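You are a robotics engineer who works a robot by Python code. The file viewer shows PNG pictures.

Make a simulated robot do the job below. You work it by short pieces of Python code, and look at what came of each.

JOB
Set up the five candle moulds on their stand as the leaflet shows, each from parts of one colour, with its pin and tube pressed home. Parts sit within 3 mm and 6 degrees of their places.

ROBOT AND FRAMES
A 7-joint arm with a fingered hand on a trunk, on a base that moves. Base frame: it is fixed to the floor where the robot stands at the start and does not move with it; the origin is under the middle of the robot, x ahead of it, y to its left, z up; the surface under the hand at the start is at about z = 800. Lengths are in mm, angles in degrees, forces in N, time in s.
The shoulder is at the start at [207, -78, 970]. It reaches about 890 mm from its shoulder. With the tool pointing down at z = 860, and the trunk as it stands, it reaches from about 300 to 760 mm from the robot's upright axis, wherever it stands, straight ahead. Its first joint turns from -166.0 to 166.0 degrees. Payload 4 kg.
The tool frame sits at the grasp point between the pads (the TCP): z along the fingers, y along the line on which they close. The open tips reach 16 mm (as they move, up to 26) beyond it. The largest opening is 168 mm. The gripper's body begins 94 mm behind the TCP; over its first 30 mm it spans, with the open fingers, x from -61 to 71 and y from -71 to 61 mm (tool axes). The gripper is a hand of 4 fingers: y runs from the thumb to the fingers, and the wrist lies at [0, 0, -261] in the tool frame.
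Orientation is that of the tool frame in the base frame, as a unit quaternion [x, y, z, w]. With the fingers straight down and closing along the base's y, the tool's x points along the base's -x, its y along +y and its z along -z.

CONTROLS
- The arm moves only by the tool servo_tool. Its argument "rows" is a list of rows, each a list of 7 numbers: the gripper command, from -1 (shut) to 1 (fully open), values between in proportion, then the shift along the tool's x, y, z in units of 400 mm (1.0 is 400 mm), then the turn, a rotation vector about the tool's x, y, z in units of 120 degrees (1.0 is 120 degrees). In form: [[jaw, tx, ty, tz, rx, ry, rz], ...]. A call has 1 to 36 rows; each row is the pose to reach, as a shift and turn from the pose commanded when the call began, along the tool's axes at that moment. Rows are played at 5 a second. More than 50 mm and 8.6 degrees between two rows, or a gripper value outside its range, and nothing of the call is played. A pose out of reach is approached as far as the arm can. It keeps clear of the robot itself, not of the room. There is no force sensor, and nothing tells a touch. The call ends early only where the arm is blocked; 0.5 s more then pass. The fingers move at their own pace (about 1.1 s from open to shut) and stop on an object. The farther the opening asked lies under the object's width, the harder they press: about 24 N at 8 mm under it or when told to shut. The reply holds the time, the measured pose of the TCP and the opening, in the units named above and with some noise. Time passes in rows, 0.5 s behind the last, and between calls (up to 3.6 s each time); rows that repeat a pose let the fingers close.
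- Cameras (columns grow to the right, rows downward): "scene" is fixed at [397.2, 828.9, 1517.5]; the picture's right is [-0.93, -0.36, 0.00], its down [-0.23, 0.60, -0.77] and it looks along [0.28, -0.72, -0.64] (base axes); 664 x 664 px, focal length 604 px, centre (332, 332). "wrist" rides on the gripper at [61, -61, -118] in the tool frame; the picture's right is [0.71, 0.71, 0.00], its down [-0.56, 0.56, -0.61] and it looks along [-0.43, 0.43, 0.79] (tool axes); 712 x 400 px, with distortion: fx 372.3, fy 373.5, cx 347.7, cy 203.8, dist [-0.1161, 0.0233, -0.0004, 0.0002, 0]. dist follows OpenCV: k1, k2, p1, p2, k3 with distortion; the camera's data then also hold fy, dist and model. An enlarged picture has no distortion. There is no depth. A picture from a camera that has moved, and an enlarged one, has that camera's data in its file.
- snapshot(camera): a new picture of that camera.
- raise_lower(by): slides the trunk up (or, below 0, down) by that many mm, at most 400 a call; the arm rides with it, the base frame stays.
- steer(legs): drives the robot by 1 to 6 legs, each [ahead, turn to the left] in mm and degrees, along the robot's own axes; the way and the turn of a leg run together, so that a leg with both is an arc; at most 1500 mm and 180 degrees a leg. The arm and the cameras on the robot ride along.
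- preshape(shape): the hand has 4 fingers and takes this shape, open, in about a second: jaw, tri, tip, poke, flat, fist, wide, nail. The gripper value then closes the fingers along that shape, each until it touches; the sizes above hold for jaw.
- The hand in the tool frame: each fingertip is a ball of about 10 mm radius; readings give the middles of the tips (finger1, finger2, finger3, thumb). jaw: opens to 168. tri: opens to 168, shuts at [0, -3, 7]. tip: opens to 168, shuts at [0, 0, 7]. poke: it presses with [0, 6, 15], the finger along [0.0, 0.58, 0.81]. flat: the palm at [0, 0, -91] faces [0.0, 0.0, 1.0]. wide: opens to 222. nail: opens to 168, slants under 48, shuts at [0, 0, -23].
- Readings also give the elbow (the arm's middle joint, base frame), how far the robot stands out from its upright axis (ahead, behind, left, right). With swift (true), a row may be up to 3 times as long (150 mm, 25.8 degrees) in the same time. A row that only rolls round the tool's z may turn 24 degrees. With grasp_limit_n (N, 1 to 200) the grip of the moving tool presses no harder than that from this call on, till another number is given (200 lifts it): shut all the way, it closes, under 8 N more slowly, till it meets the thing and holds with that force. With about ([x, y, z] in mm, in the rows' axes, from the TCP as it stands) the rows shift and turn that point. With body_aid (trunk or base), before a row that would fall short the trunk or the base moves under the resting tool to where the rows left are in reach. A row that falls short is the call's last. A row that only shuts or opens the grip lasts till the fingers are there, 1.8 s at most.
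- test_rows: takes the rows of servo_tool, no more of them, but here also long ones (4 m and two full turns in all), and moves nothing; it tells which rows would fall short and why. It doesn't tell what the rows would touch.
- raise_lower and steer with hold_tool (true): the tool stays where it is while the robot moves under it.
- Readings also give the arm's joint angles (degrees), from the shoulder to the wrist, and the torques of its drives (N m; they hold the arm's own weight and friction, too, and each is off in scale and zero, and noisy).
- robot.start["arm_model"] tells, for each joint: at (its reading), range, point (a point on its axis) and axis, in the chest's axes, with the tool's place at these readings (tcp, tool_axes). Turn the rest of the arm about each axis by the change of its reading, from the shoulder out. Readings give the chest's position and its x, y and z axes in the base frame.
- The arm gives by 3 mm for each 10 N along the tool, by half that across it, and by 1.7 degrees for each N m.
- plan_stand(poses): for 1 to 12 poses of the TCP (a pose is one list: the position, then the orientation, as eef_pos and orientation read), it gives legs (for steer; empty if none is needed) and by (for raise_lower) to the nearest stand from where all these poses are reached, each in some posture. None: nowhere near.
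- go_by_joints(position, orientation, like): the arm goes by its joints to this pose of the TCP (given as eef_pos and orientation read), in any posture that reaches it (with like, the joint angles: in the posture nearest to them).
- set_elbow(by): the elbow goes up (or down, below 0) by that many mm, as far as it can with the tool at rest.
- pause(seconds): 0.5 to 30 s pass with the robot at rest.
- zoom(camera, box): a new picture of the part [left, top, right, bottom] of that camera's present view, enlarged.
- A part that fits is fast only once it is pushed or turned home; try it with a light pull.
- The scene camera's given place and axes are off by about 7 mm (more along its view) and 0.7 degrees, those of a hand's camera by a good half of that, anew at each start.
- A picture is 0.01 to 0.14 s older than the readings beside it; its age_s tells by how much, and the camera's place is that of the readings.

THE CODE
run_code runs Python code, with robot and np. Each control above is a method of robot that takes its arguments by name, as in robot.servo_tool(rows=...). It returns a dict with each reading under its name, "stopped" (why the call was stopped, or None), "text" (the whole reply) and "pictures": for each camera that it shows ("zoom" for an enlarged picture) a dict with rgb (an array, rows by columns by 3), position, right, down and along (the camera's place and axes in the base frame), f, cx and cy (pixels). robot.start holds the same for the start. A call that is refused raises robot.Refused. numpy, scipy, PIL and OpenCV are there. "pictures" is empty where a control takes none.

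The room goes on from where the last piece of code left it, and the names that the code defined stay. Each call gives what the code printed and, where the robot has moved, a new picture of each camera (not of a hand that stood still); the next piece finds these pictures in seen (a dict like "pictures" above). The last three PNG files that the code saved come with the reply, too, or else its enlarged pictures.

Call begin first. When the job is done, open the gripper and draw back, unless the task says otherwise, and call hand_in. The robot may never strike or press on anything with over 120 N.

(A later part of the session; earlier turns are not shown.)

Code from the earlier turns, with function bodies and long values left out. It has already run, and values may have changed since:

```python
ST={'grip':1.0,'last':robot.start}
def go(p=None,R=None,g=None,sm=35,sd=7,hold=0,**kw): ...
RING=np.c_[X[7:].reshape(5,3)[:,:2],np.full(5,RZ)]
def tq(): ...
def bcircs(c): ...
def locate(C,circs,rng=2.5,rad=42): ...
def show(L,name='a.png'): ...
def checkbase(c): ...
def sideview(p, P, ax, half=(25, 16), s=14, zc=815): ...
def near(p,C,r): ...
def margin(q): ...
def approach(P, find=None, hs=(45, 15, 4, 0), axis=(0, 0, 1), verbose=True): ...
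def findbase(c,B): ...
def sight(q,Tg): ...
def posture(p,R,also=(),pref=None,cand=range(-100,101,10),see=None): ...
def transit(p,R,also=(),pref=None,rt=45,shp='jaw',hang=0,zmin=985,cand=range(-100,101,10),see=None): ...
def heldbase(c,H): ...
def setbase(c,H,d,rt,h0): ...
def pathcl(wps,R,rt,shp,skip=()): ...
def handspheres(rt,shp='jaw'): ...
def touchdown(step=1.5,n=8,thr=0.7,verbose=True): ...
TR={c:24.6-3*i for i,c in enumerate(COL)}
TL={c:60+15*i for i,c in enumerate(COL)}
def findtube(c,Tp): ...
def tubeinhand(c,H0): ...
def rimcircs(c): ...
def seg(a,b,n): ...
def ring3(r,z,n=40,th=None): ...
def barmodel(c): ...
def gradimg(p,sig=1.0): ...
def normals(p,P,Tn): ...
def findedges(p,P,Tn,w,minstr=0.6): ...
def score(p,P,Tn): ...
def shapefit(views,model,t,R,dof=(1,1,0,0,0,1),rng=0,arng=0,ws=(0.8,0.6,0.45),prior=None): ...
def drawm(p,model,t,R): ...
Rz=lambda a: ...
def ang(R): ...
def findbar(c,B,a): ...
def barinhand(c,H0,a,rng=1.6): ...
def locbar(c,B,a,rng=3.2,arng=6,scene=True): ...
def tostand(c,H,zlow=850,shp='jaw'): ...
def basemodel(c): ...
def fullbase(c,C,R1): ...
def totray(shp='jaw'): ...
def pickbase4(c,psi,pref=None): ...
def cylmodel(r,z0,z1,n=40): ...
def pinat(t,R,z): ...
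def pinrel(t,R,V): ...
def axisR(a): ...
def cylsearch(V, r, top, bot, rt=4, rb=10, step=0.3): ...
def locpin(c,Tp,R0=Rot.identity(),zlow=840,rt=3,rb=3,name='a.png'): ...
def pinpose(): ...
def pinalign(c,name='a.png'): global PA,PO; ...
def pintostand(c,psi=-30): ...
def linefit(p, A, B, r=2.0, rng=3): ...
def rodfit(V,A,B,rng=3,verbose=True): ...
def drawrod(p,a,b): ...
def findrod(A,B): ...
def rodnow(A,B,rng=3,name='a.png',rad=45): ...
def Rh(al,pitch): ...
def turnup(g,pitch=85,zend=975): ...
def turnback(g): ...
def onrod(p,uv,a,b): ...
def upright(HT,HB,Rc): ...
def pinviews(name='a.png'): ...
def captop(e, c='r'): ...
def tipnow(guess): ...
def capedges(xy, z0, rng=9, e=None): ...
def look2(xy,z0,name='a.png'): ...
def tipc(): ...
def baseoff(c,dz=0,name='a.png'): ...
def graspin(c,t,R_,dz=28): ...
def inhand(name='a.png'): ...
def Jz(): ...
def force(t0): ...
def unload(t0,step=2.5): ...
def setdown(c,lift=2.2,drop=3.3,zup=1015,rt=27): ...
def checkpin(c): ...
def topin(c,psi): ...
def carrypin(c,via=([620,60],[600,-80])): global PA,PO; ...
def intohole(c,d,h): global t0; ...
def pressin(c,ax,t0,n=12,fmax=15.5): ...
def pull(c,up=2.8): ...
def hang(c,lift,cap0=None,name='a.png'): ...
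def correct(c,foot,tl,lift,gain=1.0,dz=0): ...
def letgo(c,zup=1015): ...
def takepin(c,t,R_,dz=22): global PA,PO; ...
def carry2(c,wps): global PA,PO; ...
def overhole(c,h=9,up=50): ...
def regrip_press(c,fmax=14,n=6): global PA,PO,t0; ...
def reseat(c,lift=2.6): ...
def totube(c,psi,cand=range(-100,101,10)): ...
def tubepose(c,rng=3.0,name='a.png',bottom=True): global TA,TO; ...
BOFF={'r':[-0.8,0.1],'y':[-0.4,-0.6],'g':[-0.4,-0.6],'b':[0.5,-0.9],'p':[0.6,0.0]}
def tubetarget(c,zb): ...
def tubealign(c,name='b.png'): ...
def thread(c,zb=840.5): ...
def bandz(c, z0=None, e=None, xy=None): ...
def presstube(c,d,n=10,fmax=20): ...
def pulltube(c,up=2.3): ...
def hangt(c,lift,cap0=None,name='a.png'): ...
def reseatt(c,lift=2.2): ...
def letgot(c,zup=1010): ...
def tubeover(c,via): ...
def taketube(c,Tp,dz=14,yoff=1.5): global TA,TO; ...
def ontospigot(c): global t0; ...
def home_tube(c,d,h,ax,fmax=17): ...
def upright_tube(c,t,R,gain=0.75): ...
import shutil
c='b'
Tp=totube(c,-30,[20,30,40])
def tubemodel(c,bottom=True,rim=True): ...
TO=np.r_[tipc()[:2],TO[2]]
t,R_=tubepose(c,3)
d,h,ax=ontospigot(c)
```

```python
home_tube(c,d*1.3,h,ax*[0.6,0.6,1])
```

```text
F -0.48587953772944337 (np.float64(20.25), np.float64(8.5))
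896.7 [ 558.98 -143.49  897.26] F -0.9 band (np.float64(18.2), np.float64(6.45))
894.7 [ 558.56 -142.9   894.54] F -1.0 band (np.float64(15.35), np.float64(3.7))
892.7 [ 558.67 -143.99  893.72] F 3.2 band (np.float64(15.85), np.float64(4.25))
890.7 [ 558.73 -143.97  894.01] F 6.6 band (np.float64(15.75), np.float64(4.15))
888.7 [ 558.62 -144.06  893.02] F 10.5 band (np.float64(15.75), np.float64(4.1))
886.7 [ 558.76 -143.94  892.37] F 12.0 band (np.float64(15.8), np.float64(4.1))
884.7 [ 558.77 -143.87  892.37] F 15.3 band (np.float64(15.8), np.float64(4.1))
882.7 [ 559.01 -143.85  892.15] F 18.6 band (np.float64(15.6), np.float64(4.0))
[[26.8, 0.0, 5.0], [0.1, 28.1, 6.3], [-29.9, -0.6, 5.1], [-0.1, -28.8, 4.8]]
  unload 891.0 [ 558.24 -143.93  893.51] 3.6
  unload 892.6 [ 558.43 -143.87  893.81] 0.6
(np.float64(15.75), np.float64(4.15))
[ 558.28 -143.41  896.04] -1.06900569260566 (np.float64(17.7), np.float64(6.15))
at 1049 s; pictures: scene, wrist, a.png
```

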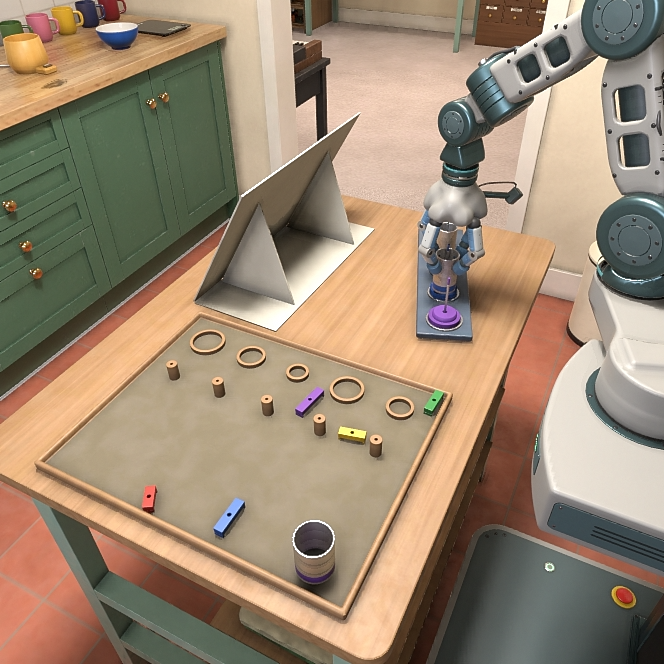

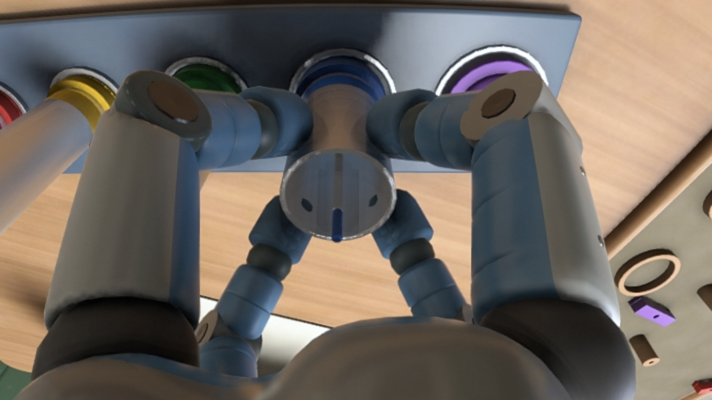

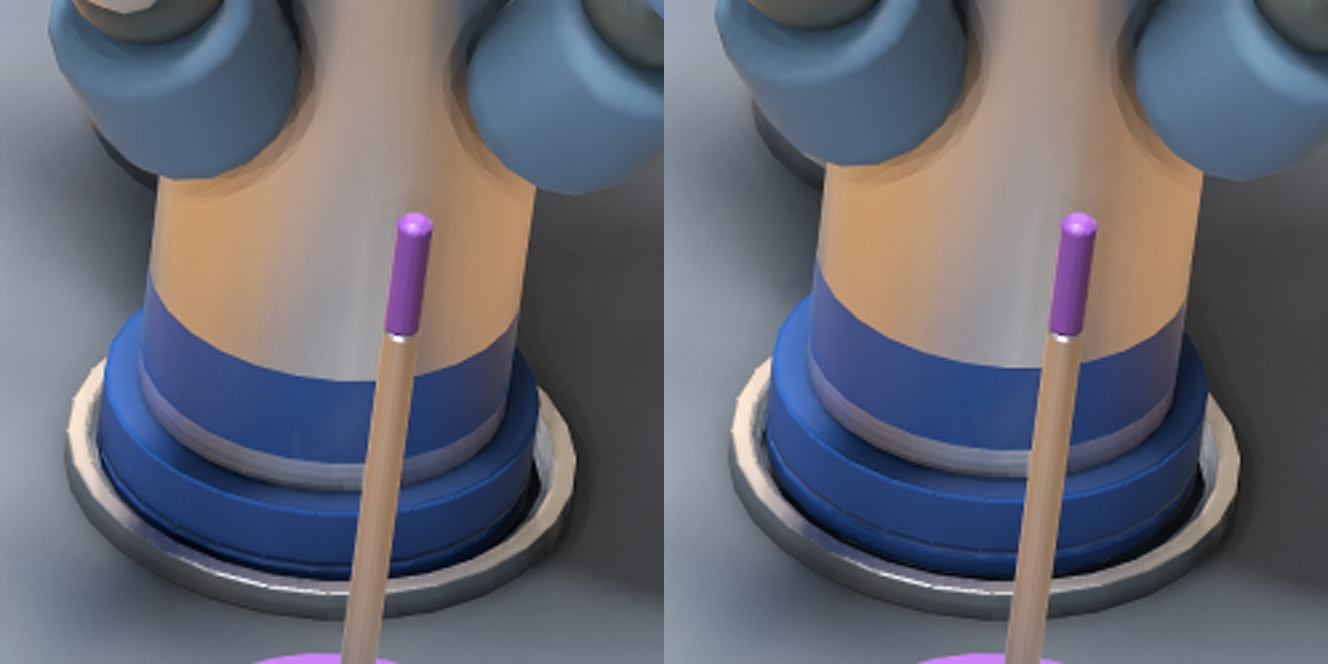

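```python
foot,tl=reseatt(c,2.0); shutil.copy('a.png','b.png')
if np.linalg.norm(foot)<1.6 and np.degrees(np.linalg.norm(tl))<1: letgot(c)
```

```text
flange [ 0.7  -1.26] cap [ 0.65 -0.13] tilt deg [-0.03  0.73] foot [ 0.7 -1.4]
flange [ 0.29 -0.53] cap [ 0.55 -0.55] tilt deg [ 0.17 -0.01] foot [ 0.26 -0.53]
-1.5017326926867443
0.3303337611025731
1.5434713734440275
flange [ 0.09 -0.05] cap [0.14 0.16] tilt deg [0.03 0.14] foot [ 0.08 -0.08]
[[44.3, -0.3, 7.4], [-0.5, 45.1, 5.8], [-44.8, -0.3, 6.7], [-0.1, -44.7, 7.1]]
pos [ 556.8 -142.9 1011.9] err [-2.44  0.87  1.9 ] angerr [ 0.05 -0.25  0.09] gap 71.3 q [70.6, -49.0, 3.0, 111.5, -0.4, 65.3, -86.3] base [168.2, 163.9, -5.2] trunk [-583.0, 7.0] t 1055.2
flange [ 0.08 -0.23] cap [0.11 0.08] tilt deg [0.02 0.2 ] foot [ 0.07 -0.27]
(np.float64(15.9), np.float64(4.15))
at 1055 s; pictures: scene, wrist, b.png, a.png
```

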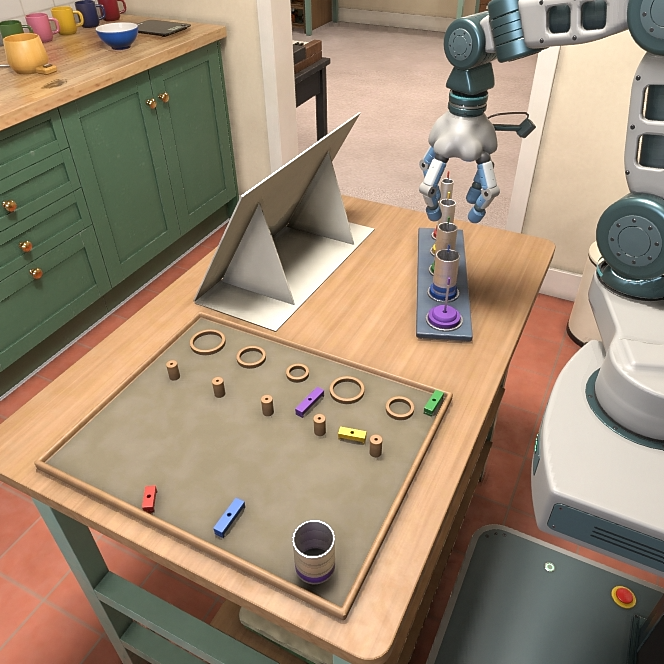

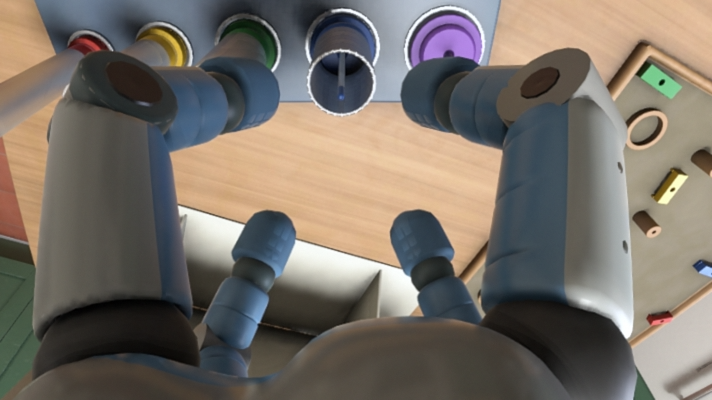

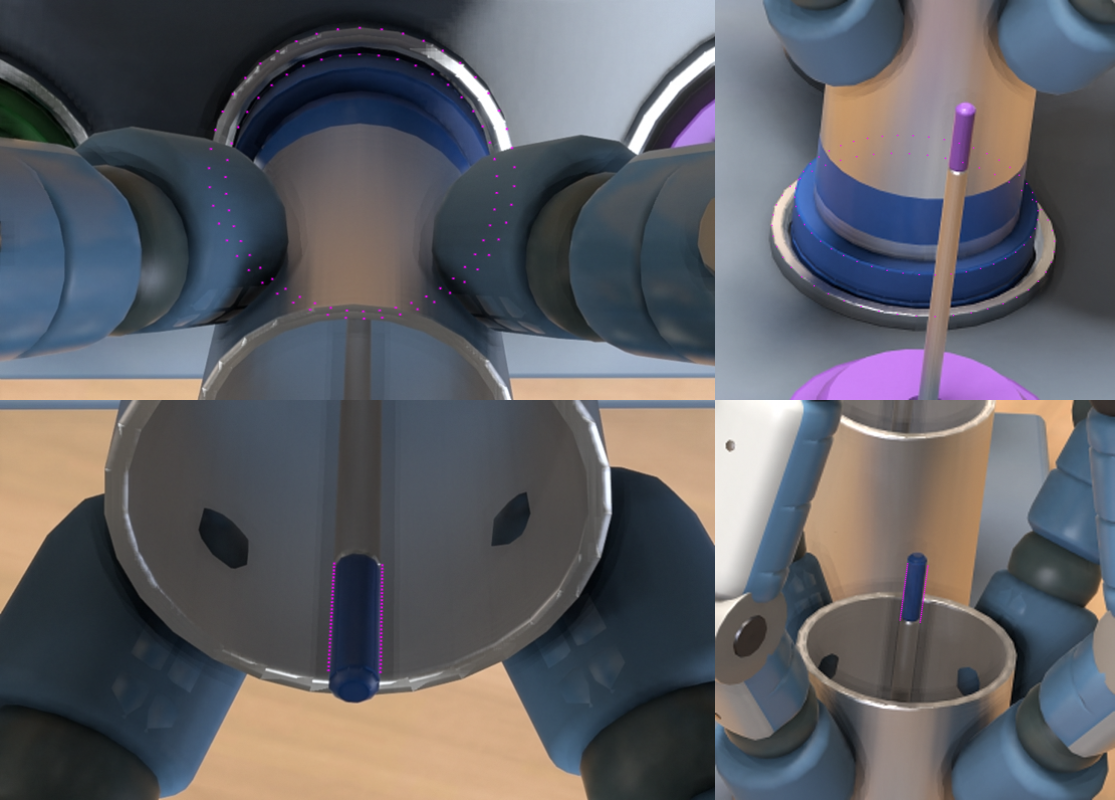

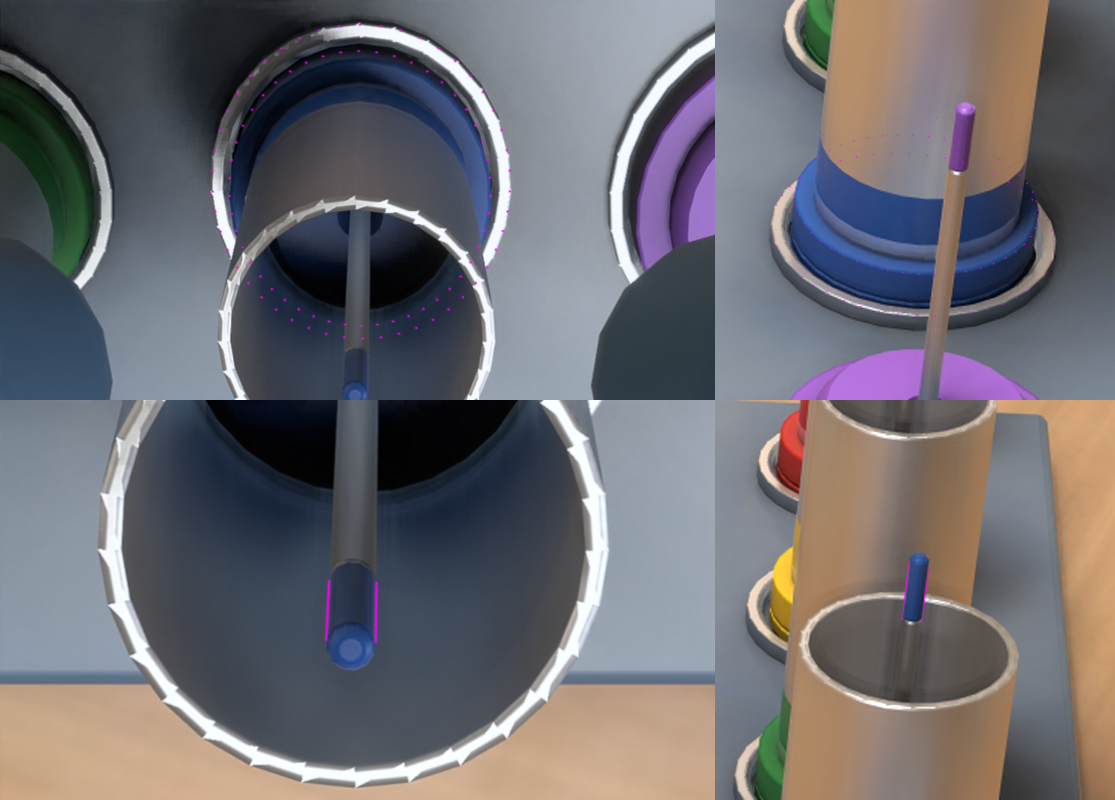

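```python
c='p'; Tp=totube(c,-30,[10,20,30])
```

```text
clear [(23.5, 'rim'), (71.3, 'bar_b'), (126.7, 'hold_r')]
posture [array([ 50., -62.,  -8., 118.,  -0.,  70., -43.])] 5 path [ 558.81 -143.12 1031.55    0.  ] [ 601.13   60.   1040.      0.28] (87.6, 'spin_g') None
posture [array([ 10., -76.,  17.,  94.,  -0.,  69.,   1.]), array([ 10., -76.,  31., 105.,  -0.,  43.,   1.])] 9 path [ 573.11   60.35 1010.      0.  ] [ 640.46  460.98 1040.12    0.26] (127.2, 'tube_p') 89
pos [ 574.7  459.9 1010.2] err [ 1.59 -1.08  0.2 ] angerr [ 0.11 -0.03  0.09] gap 77.2 q [6.7, -72.3, 14.4, 97.4, -0.1, 68.1, 0.8] base [168.2, 163.9, -5.2] trunk [-583.0, 7.0] t 1060.5
pos [573.6 460.8 898.7] err [ 0.49 -0.18  0.2 ] angerr [ 0.11 -0.03  0.09] gap 77.2 q [11.0, -77.2, 26.8, 103.6, 0.0, 49.5, 1.3] base [168.2, 163.9, -5.2] trunk [-583.0, 7.0] t 1063.2
seen [-0.37  0.11  0.  ]
at 1063 s; pictures: scene, wrist, a.png
```

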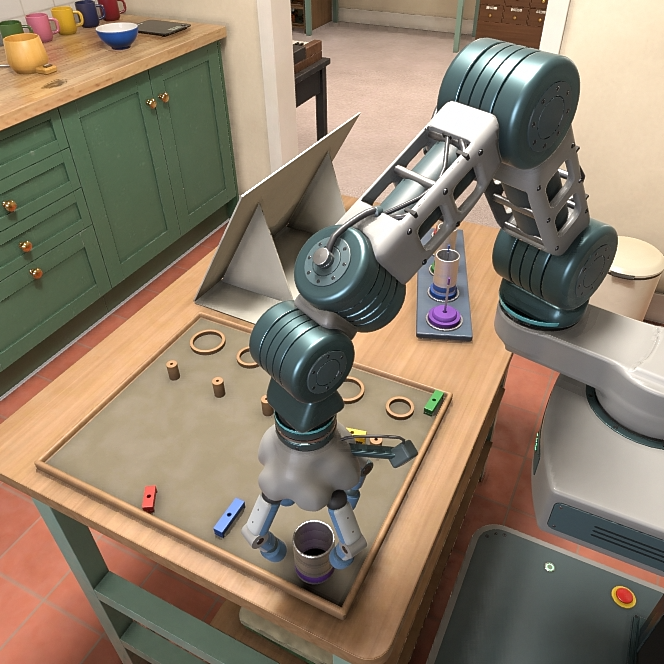

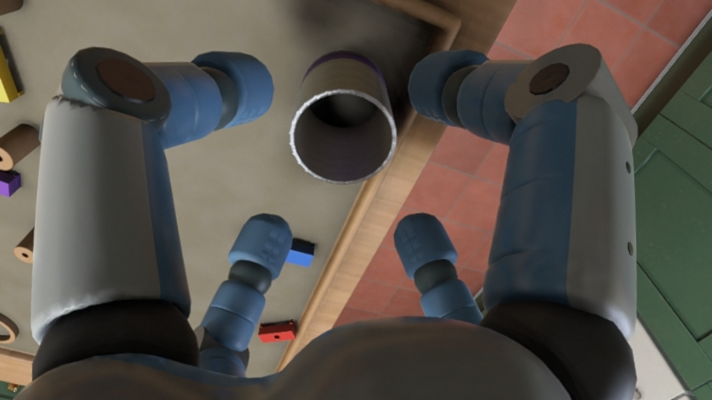

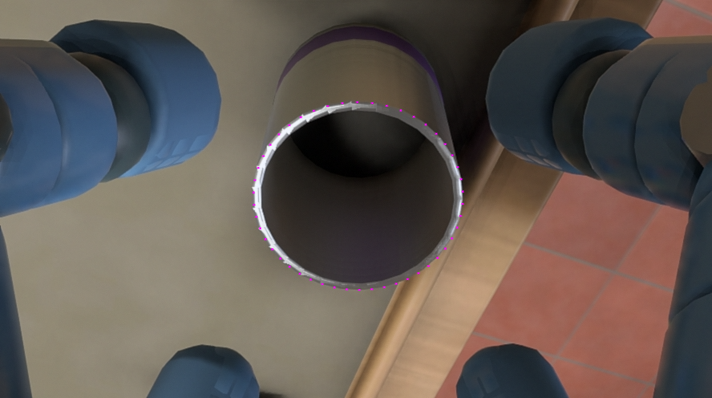

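```python
t,R_=taketube(c,Tp,dz=6,yoff=0.5); shutil.copy('a.png','b.png')
assert abs(ST['last']['finger_gap']-2*TR[c])<8
TO=np.r_[tipc()[:2],-6]; TA=np.array([0,0,-1.])
t,R_=tubeover(c,[[630,250],[610,80],[560,-10]])
```

```text
h 26 err [-0.27 -0.44  0.75] seen [0. 0. 0.] tq [-13.62  -3.83   0.04   0.02]
 h 10 err [ 0.35 -0.28 -0.9 ] seen [0. 0. 0.] tq [-13.95  -3.73   0.03   0.  ]
 h 0 err [-0.57  1.    0.65] seen [0. 0. 0.] tq [-13.37  -4.03   0.    -0.02]
[[31.8, 0.4, 6.3], [0.0, 33.7, 5.2], [-31.6, -0.4, 5.3], [0.0, -29.6, 5.9]] [0.1  2.05 5.68]
[[31.8, 0.4, 6.3], [0.0, 33.7, 5.2], [-31.6, -0.4, 5.3], [0.0, -29.6, 5.9]]
pos [571.9 461.9 890.6] err [-0.64  0.63  0.29] angerr [ 0.22 -0.06  0.09] gap 45.9 q [10.4, -76.8, 27.6, 104.4, 0.0, 47.9, 1.5] base [168.2, 163.9, -5.2] trunk [-583.0, 7.0] t 1069.8
p top [574.89 463.3  893.99] tilt [0.16 1.95] 0.12 in hand [-1.95  2.53 -3.92] [ 0.02  0.03 -1.  ]
[537.6  -64.46 972.3 ] [(21.3, 'stube_b'), (40.9, 'spin_b'), (42.9, 'base_b')]
pos [629.9 247.2 986.9] err [-0.1 -2.8 -0.1] angerr [0.   0.   0.09] gap 45.7 q [30.6, -69.8, 5.1, 114.5, 0.2, 60.4, -26.0] base [168.2, 163.9, -5.2] trunk [-583.0, 7.0] t 1074.1
pos [610.9  79.4 986.3] err [ 0.9 -0.6 -0.7] angerr [-0.17 -0.19  0.2 ] gap 45.7 q [52.7, -68.8, 0.2, 120.6, 0.2, 59.1, -49.1] base [168.3, 163.9, -5.2] trunk [-583.0, 7.0] t 1076.2
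pos [560.3 -10.3 986.2] err [ 0.3 -0.3 -0.8] angerr [-0.17 -0.19  0.2 ] gap 45.8 q [64.0, -65.5, -5.2, 126.4, 0.1, 58.6, -63.7] base [168.3, 163.9, -5.2] trunk [-583.0, 7.0] t 1077.7
pos [540.4 -63.3 986.9] err [ 2.8   1.16 -0.1 ] angerr [-0.14 -0.08 -0.02] gap 45.3 q [70.0, -61.3, -4.9, 125.8, 0.1, 58.8, -73.7] base [168.3, 163.9, -5.2] trunk [-583.0, 7.0] t 1078.8
[[30.5, -0.3, 5.9], [0.0, 33.7, 5.2], [-31.6, -0.4, 5.3], [0.0, -29.6, 5.9]]
p top [540.71 -62.7  977.78] tilt [ 0.09 -1.34] 0.11 in hand [-1.58  2.14 -5.03] [-0.02 -0.02 -1.  ]
bottom [2.08 1.33 8.5 ]
at 1080 s; pictures: scene, wrist, b.png, a.png
```

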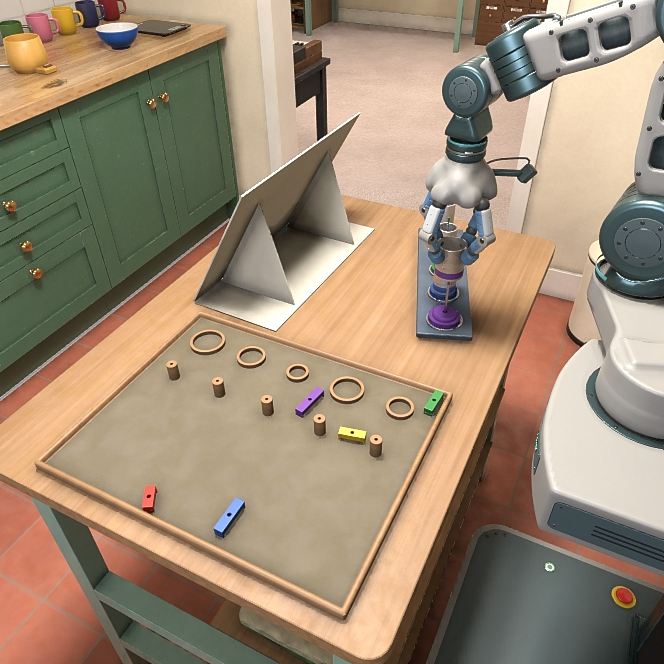

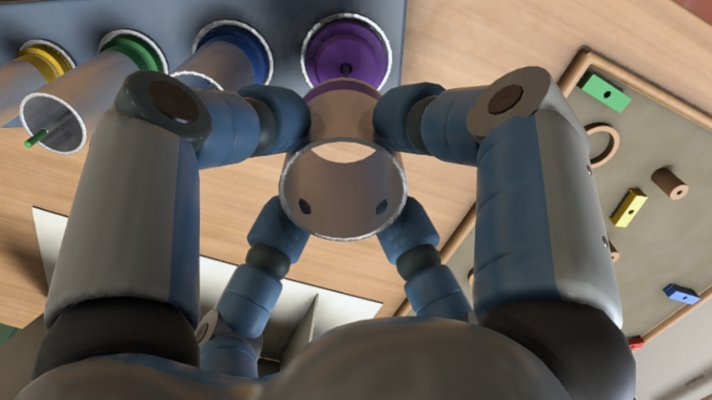

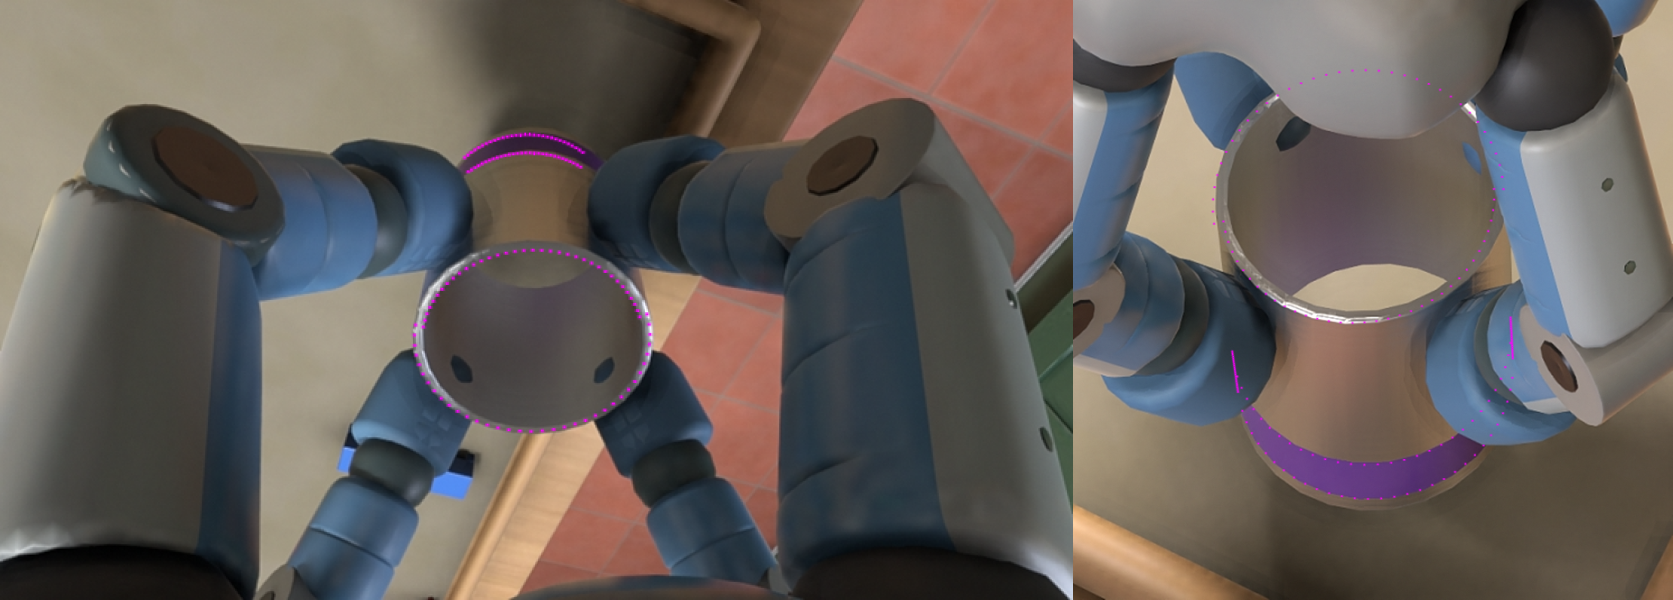

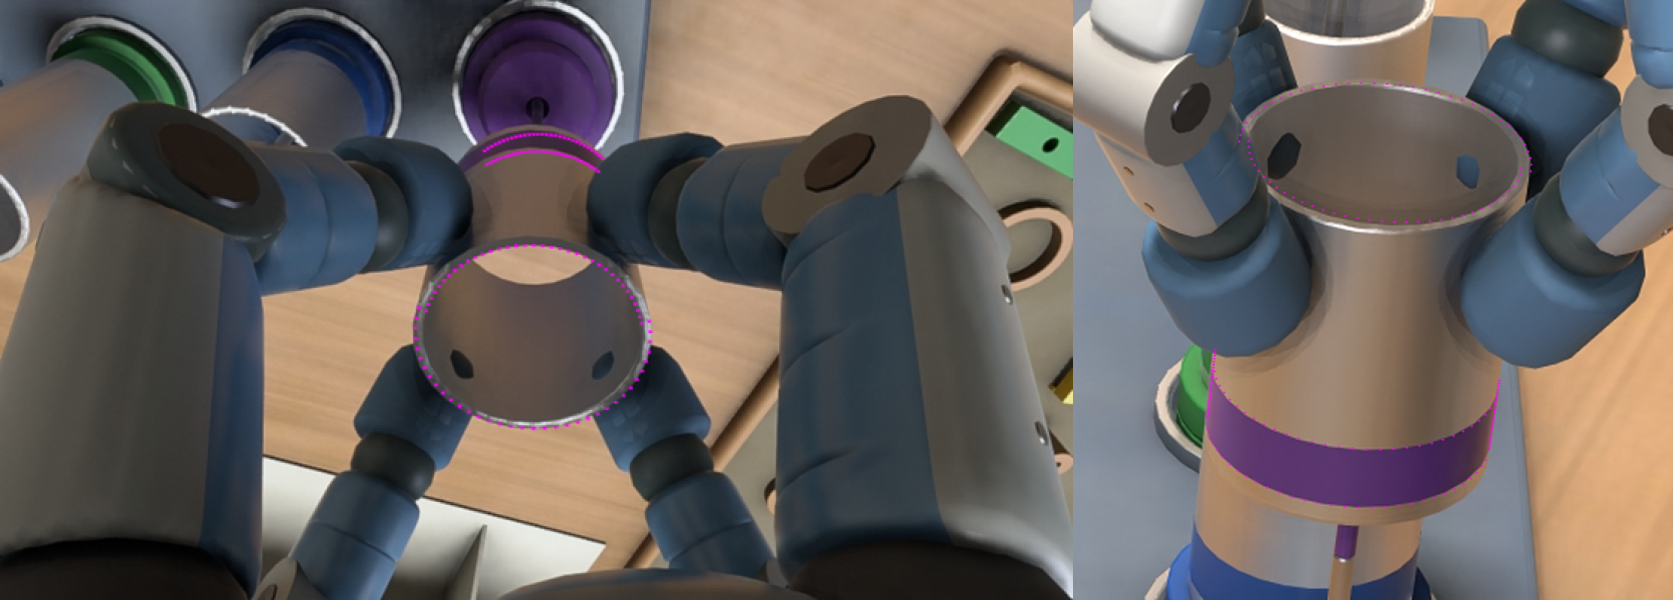

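```python
TO=np.array([-1.4,2.2,-5.0]); TA=np.array([-0.005,0,-1.]); d,h,ax=thread(c)
```

```text
pos [537.4 -64.  928.8] err [ 0.92 -0.01  1.5 ] angerr [-0.25 -0.05 -0.02] gap 45.5 q [69.7, -61.0, 1.7, 132.1, 0.2, 46.0, -73.9] base [168.2, 163.9, -5.2] trunk [-583.0, 7.0] t 1082.7
pos [537.4 -64.9 895. ] err [ 0.92 -0.91 -0.5 ] angerr [-0.25 -0.05 -0.02] gap 45.5 q [69.4, -60.4, 6.7, 134.2, 0.2, 38.9, -74.0] base [168.2, 163.9, -5.2] trunk [-583.0, 7.0] t 1084.2
p top [539.55 -64.37 900.39] tilt [ 0.27 -0.36] 0.12 in hand [-1.8   1.47 -4.9 ] [-0.01 -0.   -1.  ]
  gap to flange 12.9 offset [ 0.69 -0.85] base in ring [0.49 0.36] 0.06
at 1084 s; pictures: scene, wrist, a.png, b.png
```

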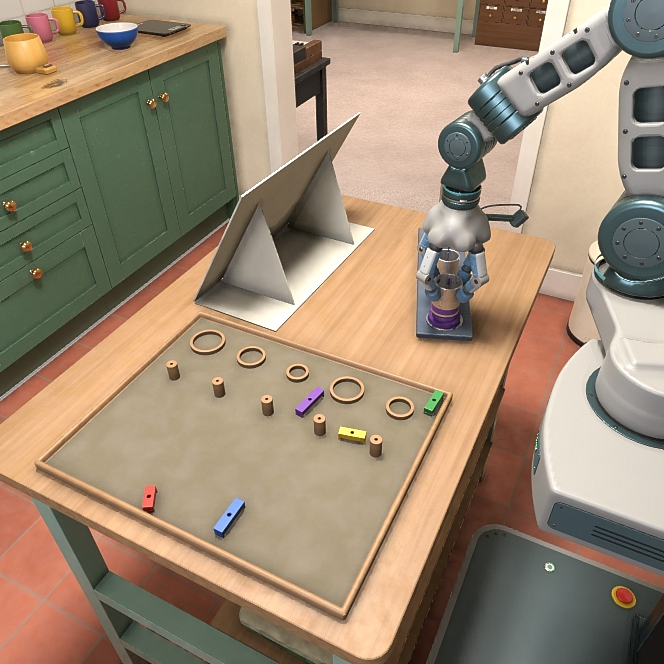

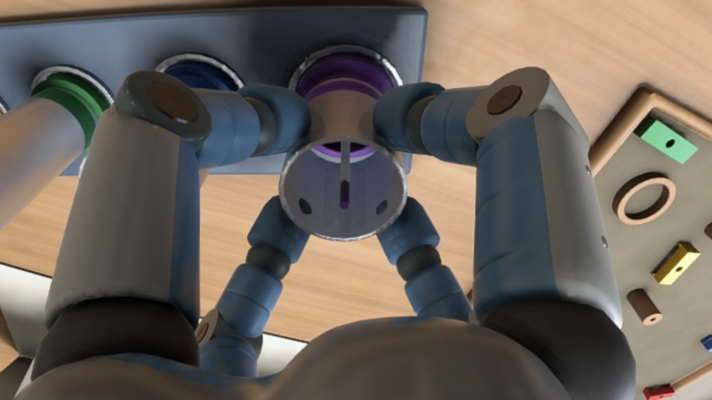

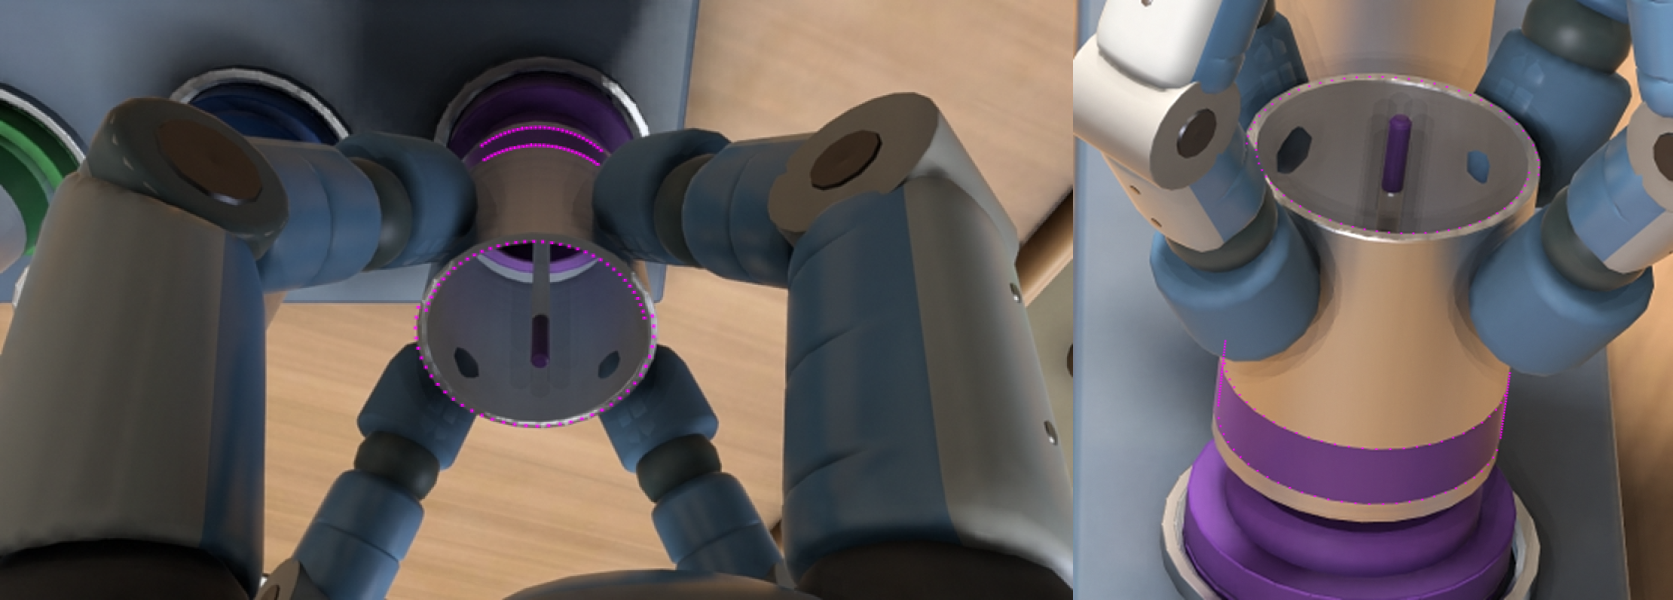

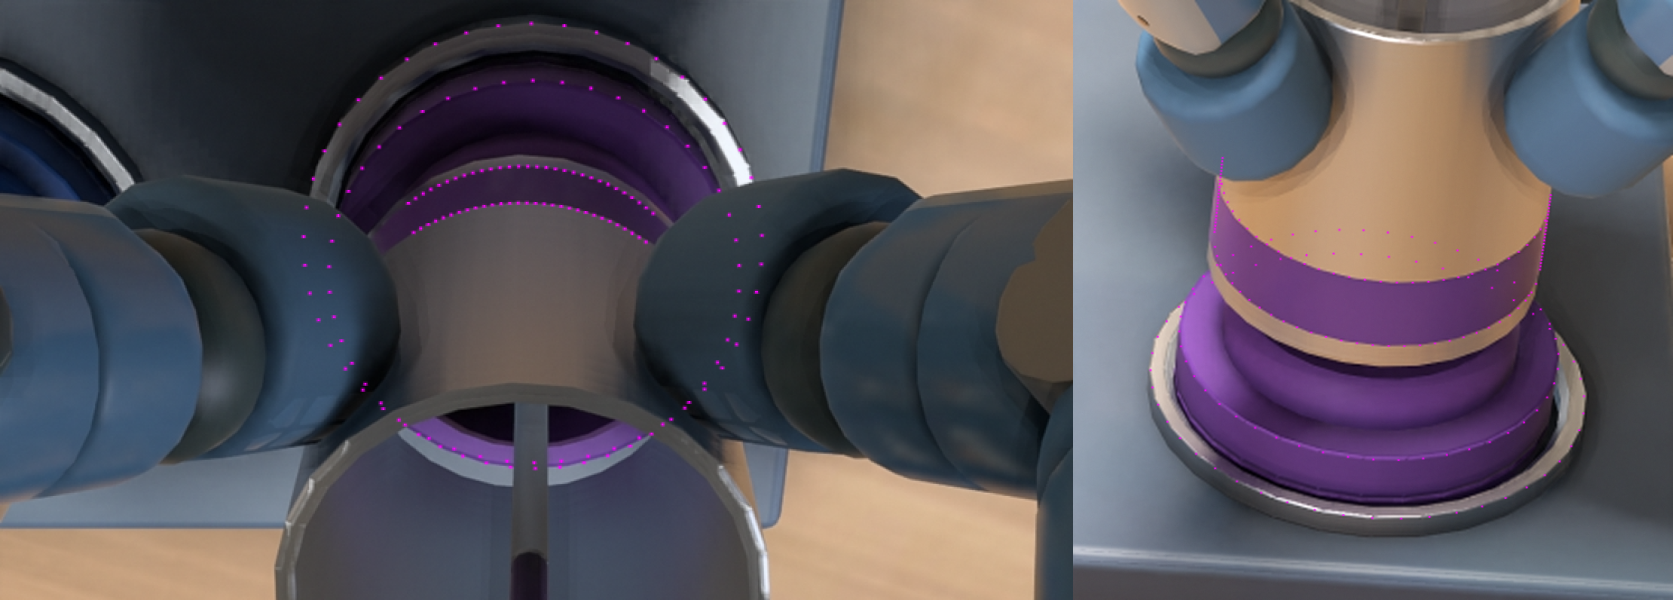

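```python
go(ST['cmd'][0]+np.r_[-d*0.8,-(h-10)],sm=3,hold=1); t0=tq(); d,h,ax=tubealign(c)
assert np.linalg.norm(d)<2
go(ST['cmd'][0]+np.r_[-d*0.6,-(h-5.5)],sm=3,hold=1); print('F',force(t0)); d,h,ax=tubealign(c)
assert np.linalg.norm(d)<1.8
home_tube(c,d,h,ax*[0.3,0.3,1])
```

```text
p top [538.73 -62.64 897.27] tilt [ 0.26 -0.37] 0.11 in hand [-1.75  1.39 -4.95] [-0.01 -0.01 -1.  ]
  gap to flange 9.9 offset [-0.12  0.17] base in ring [0.58 0.48] 0.06
F 0.03530807852546122
p top [539.01 -62.56 893.25] tilt [ 0.76 -0.32] 0.08 in hand [-1.58  1.74 -4.73] [-0.02 -0.   -1.  ]
  gap to flange 5.8 offset [-0.26  0.88] base in ring [ 0.68 -0.53] 0.07
F -0.03136877987220694 (np.float64(20.25), np.float64(8.6))
884.7 [536.86 -62.86 884.36] F -0.1 band (np.float64(18.1), np.float64(6.35))
882.7 [536.83 -64.28 882.84] F 0.7 band (np.float64(16.1), np.float64(4.5))
880.7 [537.12 -64.47 881.96] F 4.3 band (np.float64(16.0), np.float64(4.25))
878.7 [537.22 -63.91 881.36] F 7.5 band (np.float64(15.9), np.float64(4.15))
876.7 [536.95 -64.08 880.96] F 11.0 band (np.float64(15.9), np.float64(4.15))
874.7 [536.72 -64.07 880.55] F 14.7 band (np.float64(15.7), np.float64(4.15))
872.7 [537.83 -64.16 880.41] F 17.2 band (np.float64(15.65), np.float64(4.15))
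[[31.1, -0.2, 5.7], [0.0, 33.7, 5.2], [-31.6, -0.4, 5.3], [0.0, -29.6, 5.9]]
  unload 880.5 [536.75 -63.9  881.91] 3.4
  unload 882.0 [537.11 -63.66 883.59] 0.6
(np.float64(16.55), np.float64(5.0))
[536.49 -62.99 884.67] 0.2437563546371309 (np.float64(18.3), np.float64(6.8))
at 1095 s; pictures: scene, wrist, b.png, a.png
```

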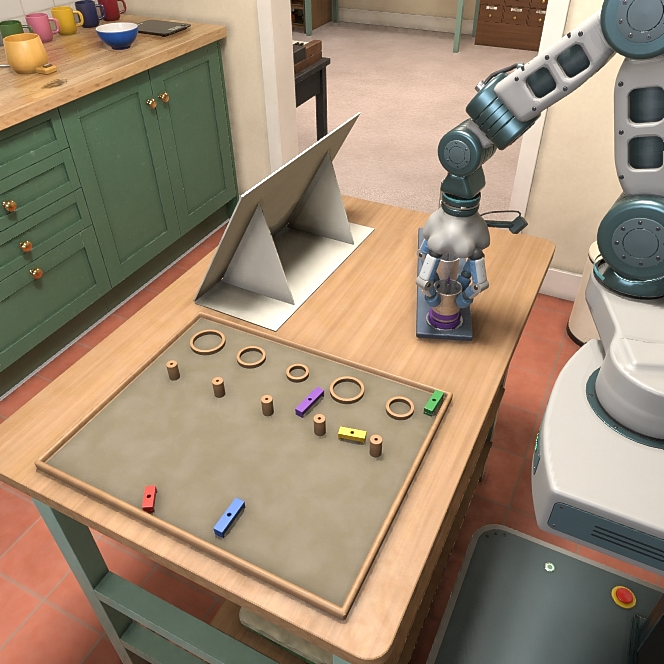

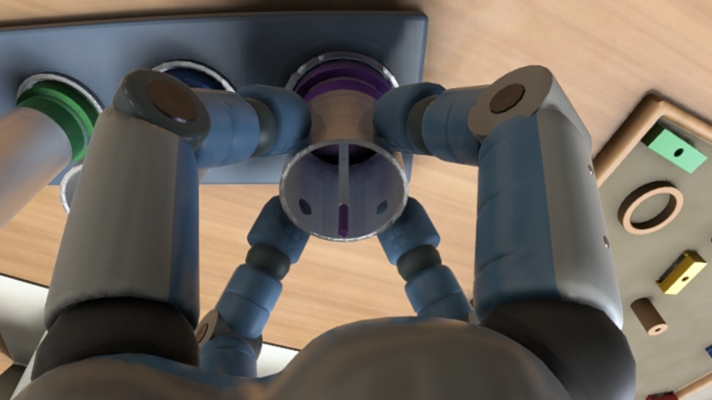

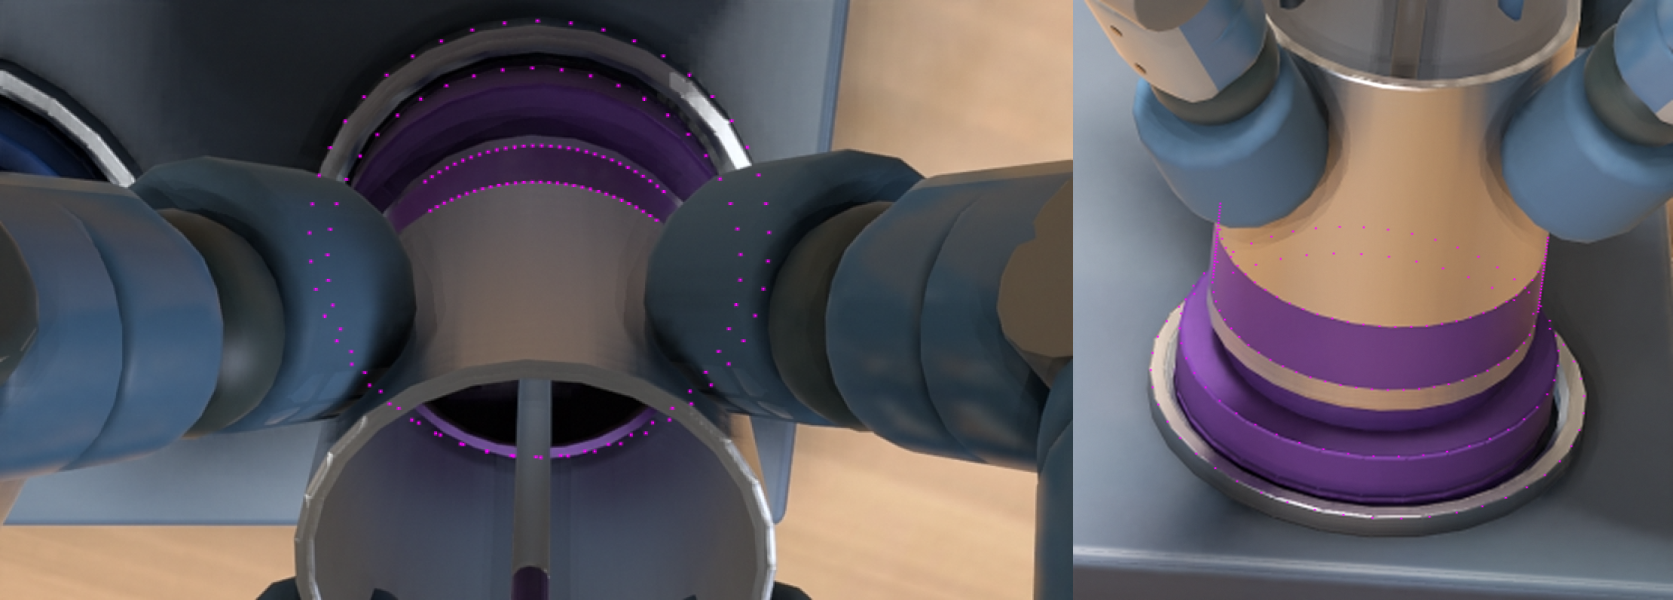

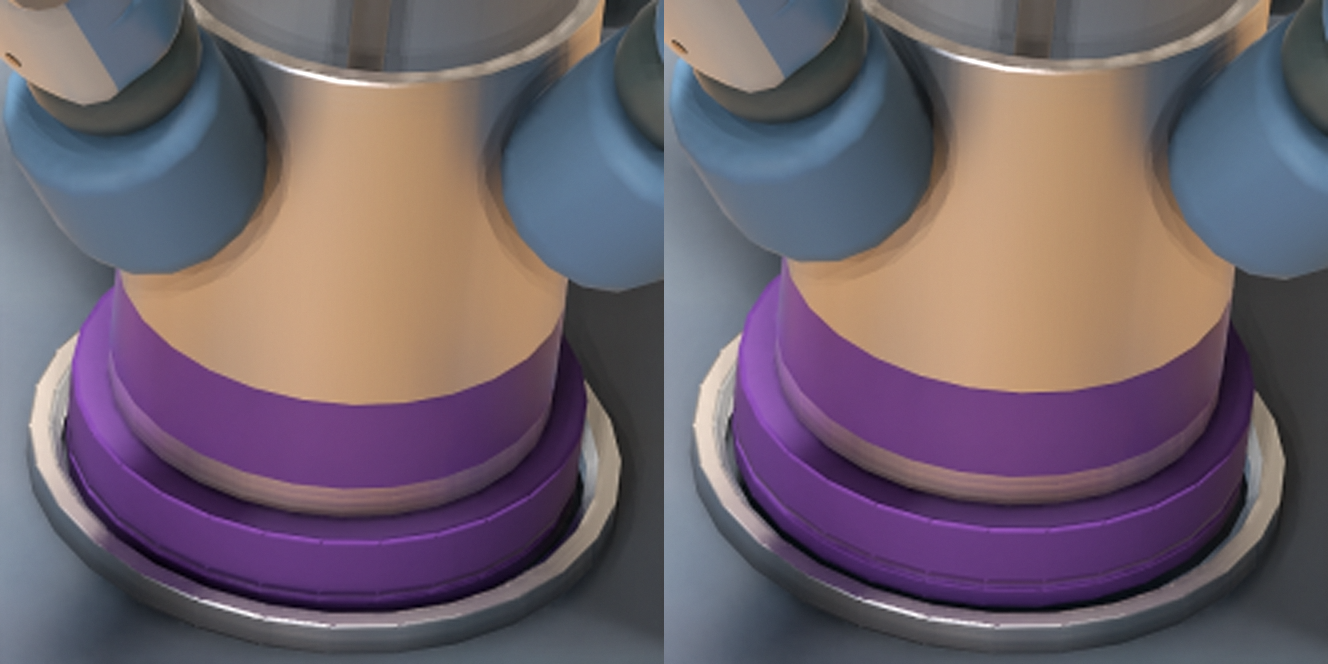

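```python
foot,tl=hangt(c,2.5,name='b.png')
correct(c,np.clip(foot,-1,1),np.clip(tl,-0.01,0.01),2.5,gain=0.6,dz=-1.2); foot,tl=hangt(c,1.3)
correct(c,np.clip(foot,-1,1),np.clip(tl,-0.01,0.01),1.3,gain=0.4,dz=-1.2); F=force(t0); print(F)
for k in range(4):
    if F>1.8: break
    go(ST['cmd'][0]-[0,0,1],hold=1); F=force(t0); print(F)
foot,tl=hangt(c,0); print(bandz(c)[:2])
```

```text
flange [0.3  0.78] cap [0.77 1.46] tilt deg [0.37 0.53] foot [0.23 0.67]
flange [-0.9   2.84] cap [ 0.09 -0.42] tilt deg [ 0.77 -2.54] foot [-1.05  3.33]
0.5729778990649455
0.8335810070487079
1.3648140808061302
2.769553245585882
flange [-0.29  3.82] cap [ 0.32 -0.61] tilt deg [ 0.47 -3.45] foot [-0.38  4.48]
(np.float64(16.65), np.float64(4.95))
at 1098 s; pictures: scene, wrist, b.png, a.png
```

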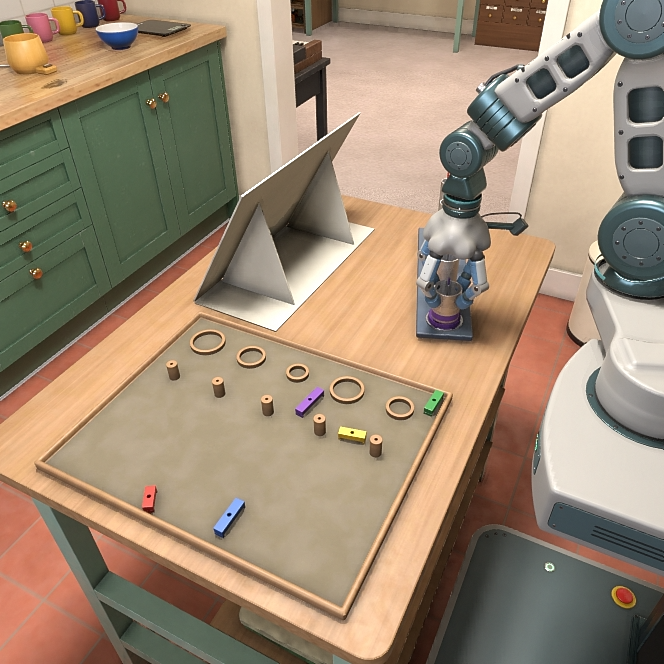

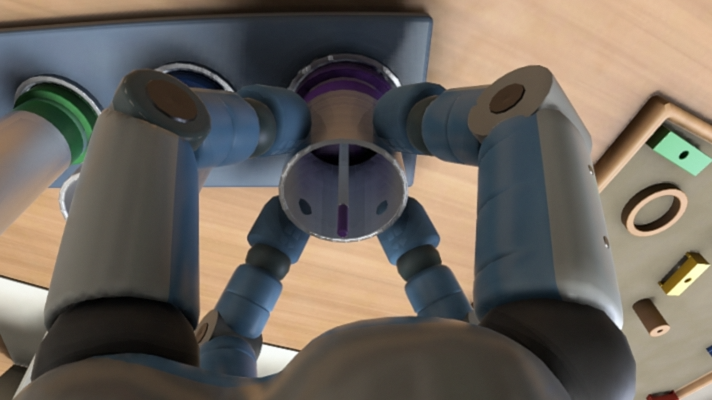

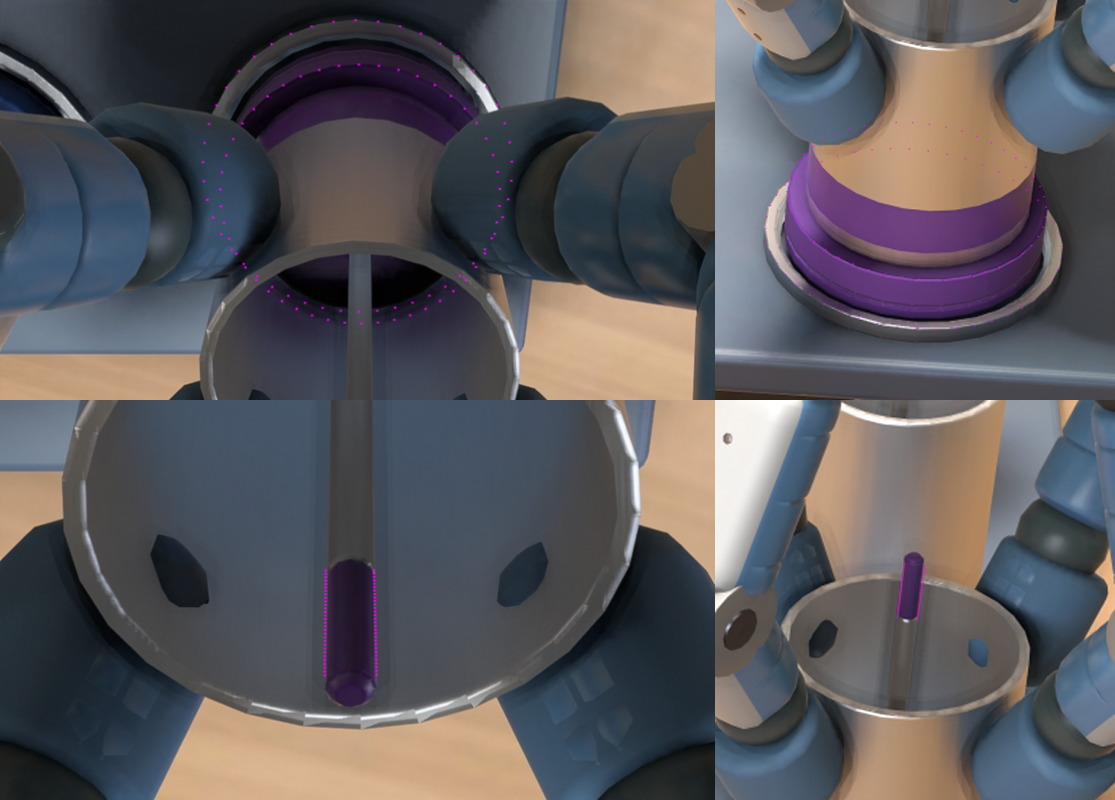

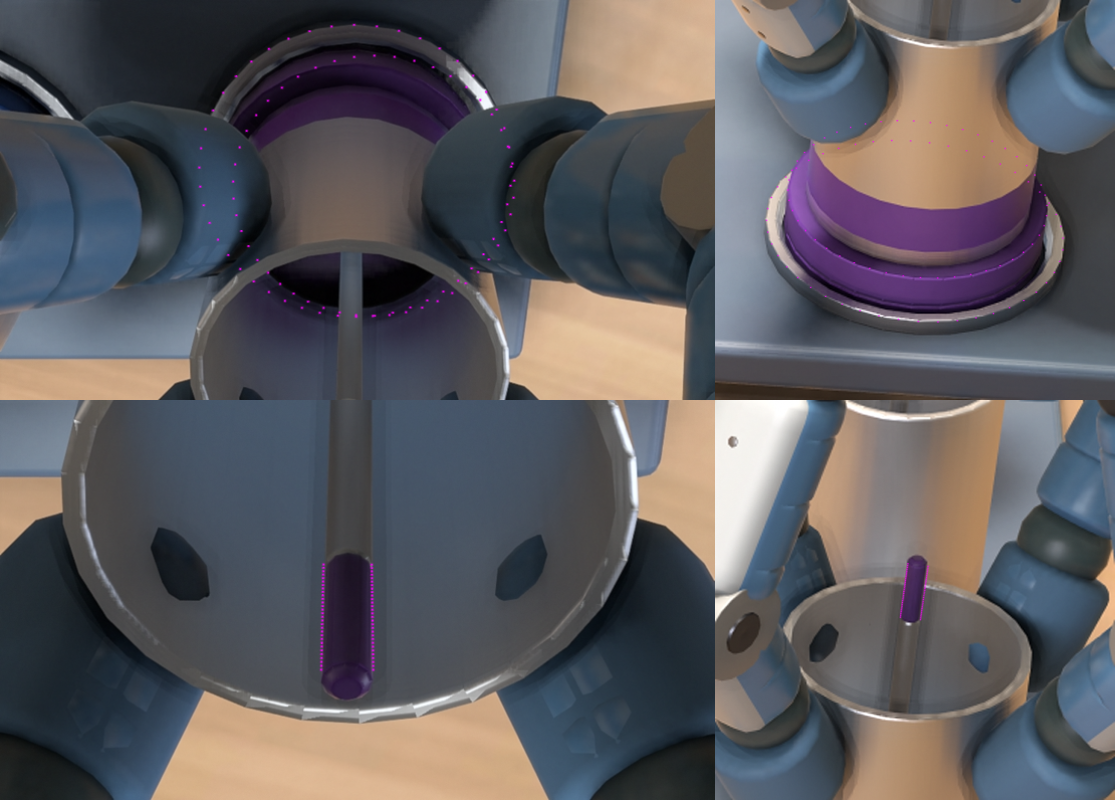

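```python
letgot(c)
```

```text
[[48.7, 0.7, 7.6], [0.6, 47.9, 7.1], [-48.6, 0.1, 5.7], [-0.1, -48.7, 7.0]]
pos [ 537.6  -64.6 1009.5] err [-0.33 -1.97 -0.5 ] angerr [-0.2  -0.3  -0.02] gap 76.8 q [67.8, -58.7, -8.4, 124.5, 0.3, 63.6, -74.4] base [168.2, 163.9, -5.2] trunk [-583.0, 7.0] t 1102.6
flange [ 0.41 -1.09] cap [ 0.17 -0.69] tilt deg [-0.19  0.31] foot [ 0.45 -1.15]
(np.float64(15.75), np.float64(4.0))
at 1103 s; pictures: scene, wrist, a.png
```

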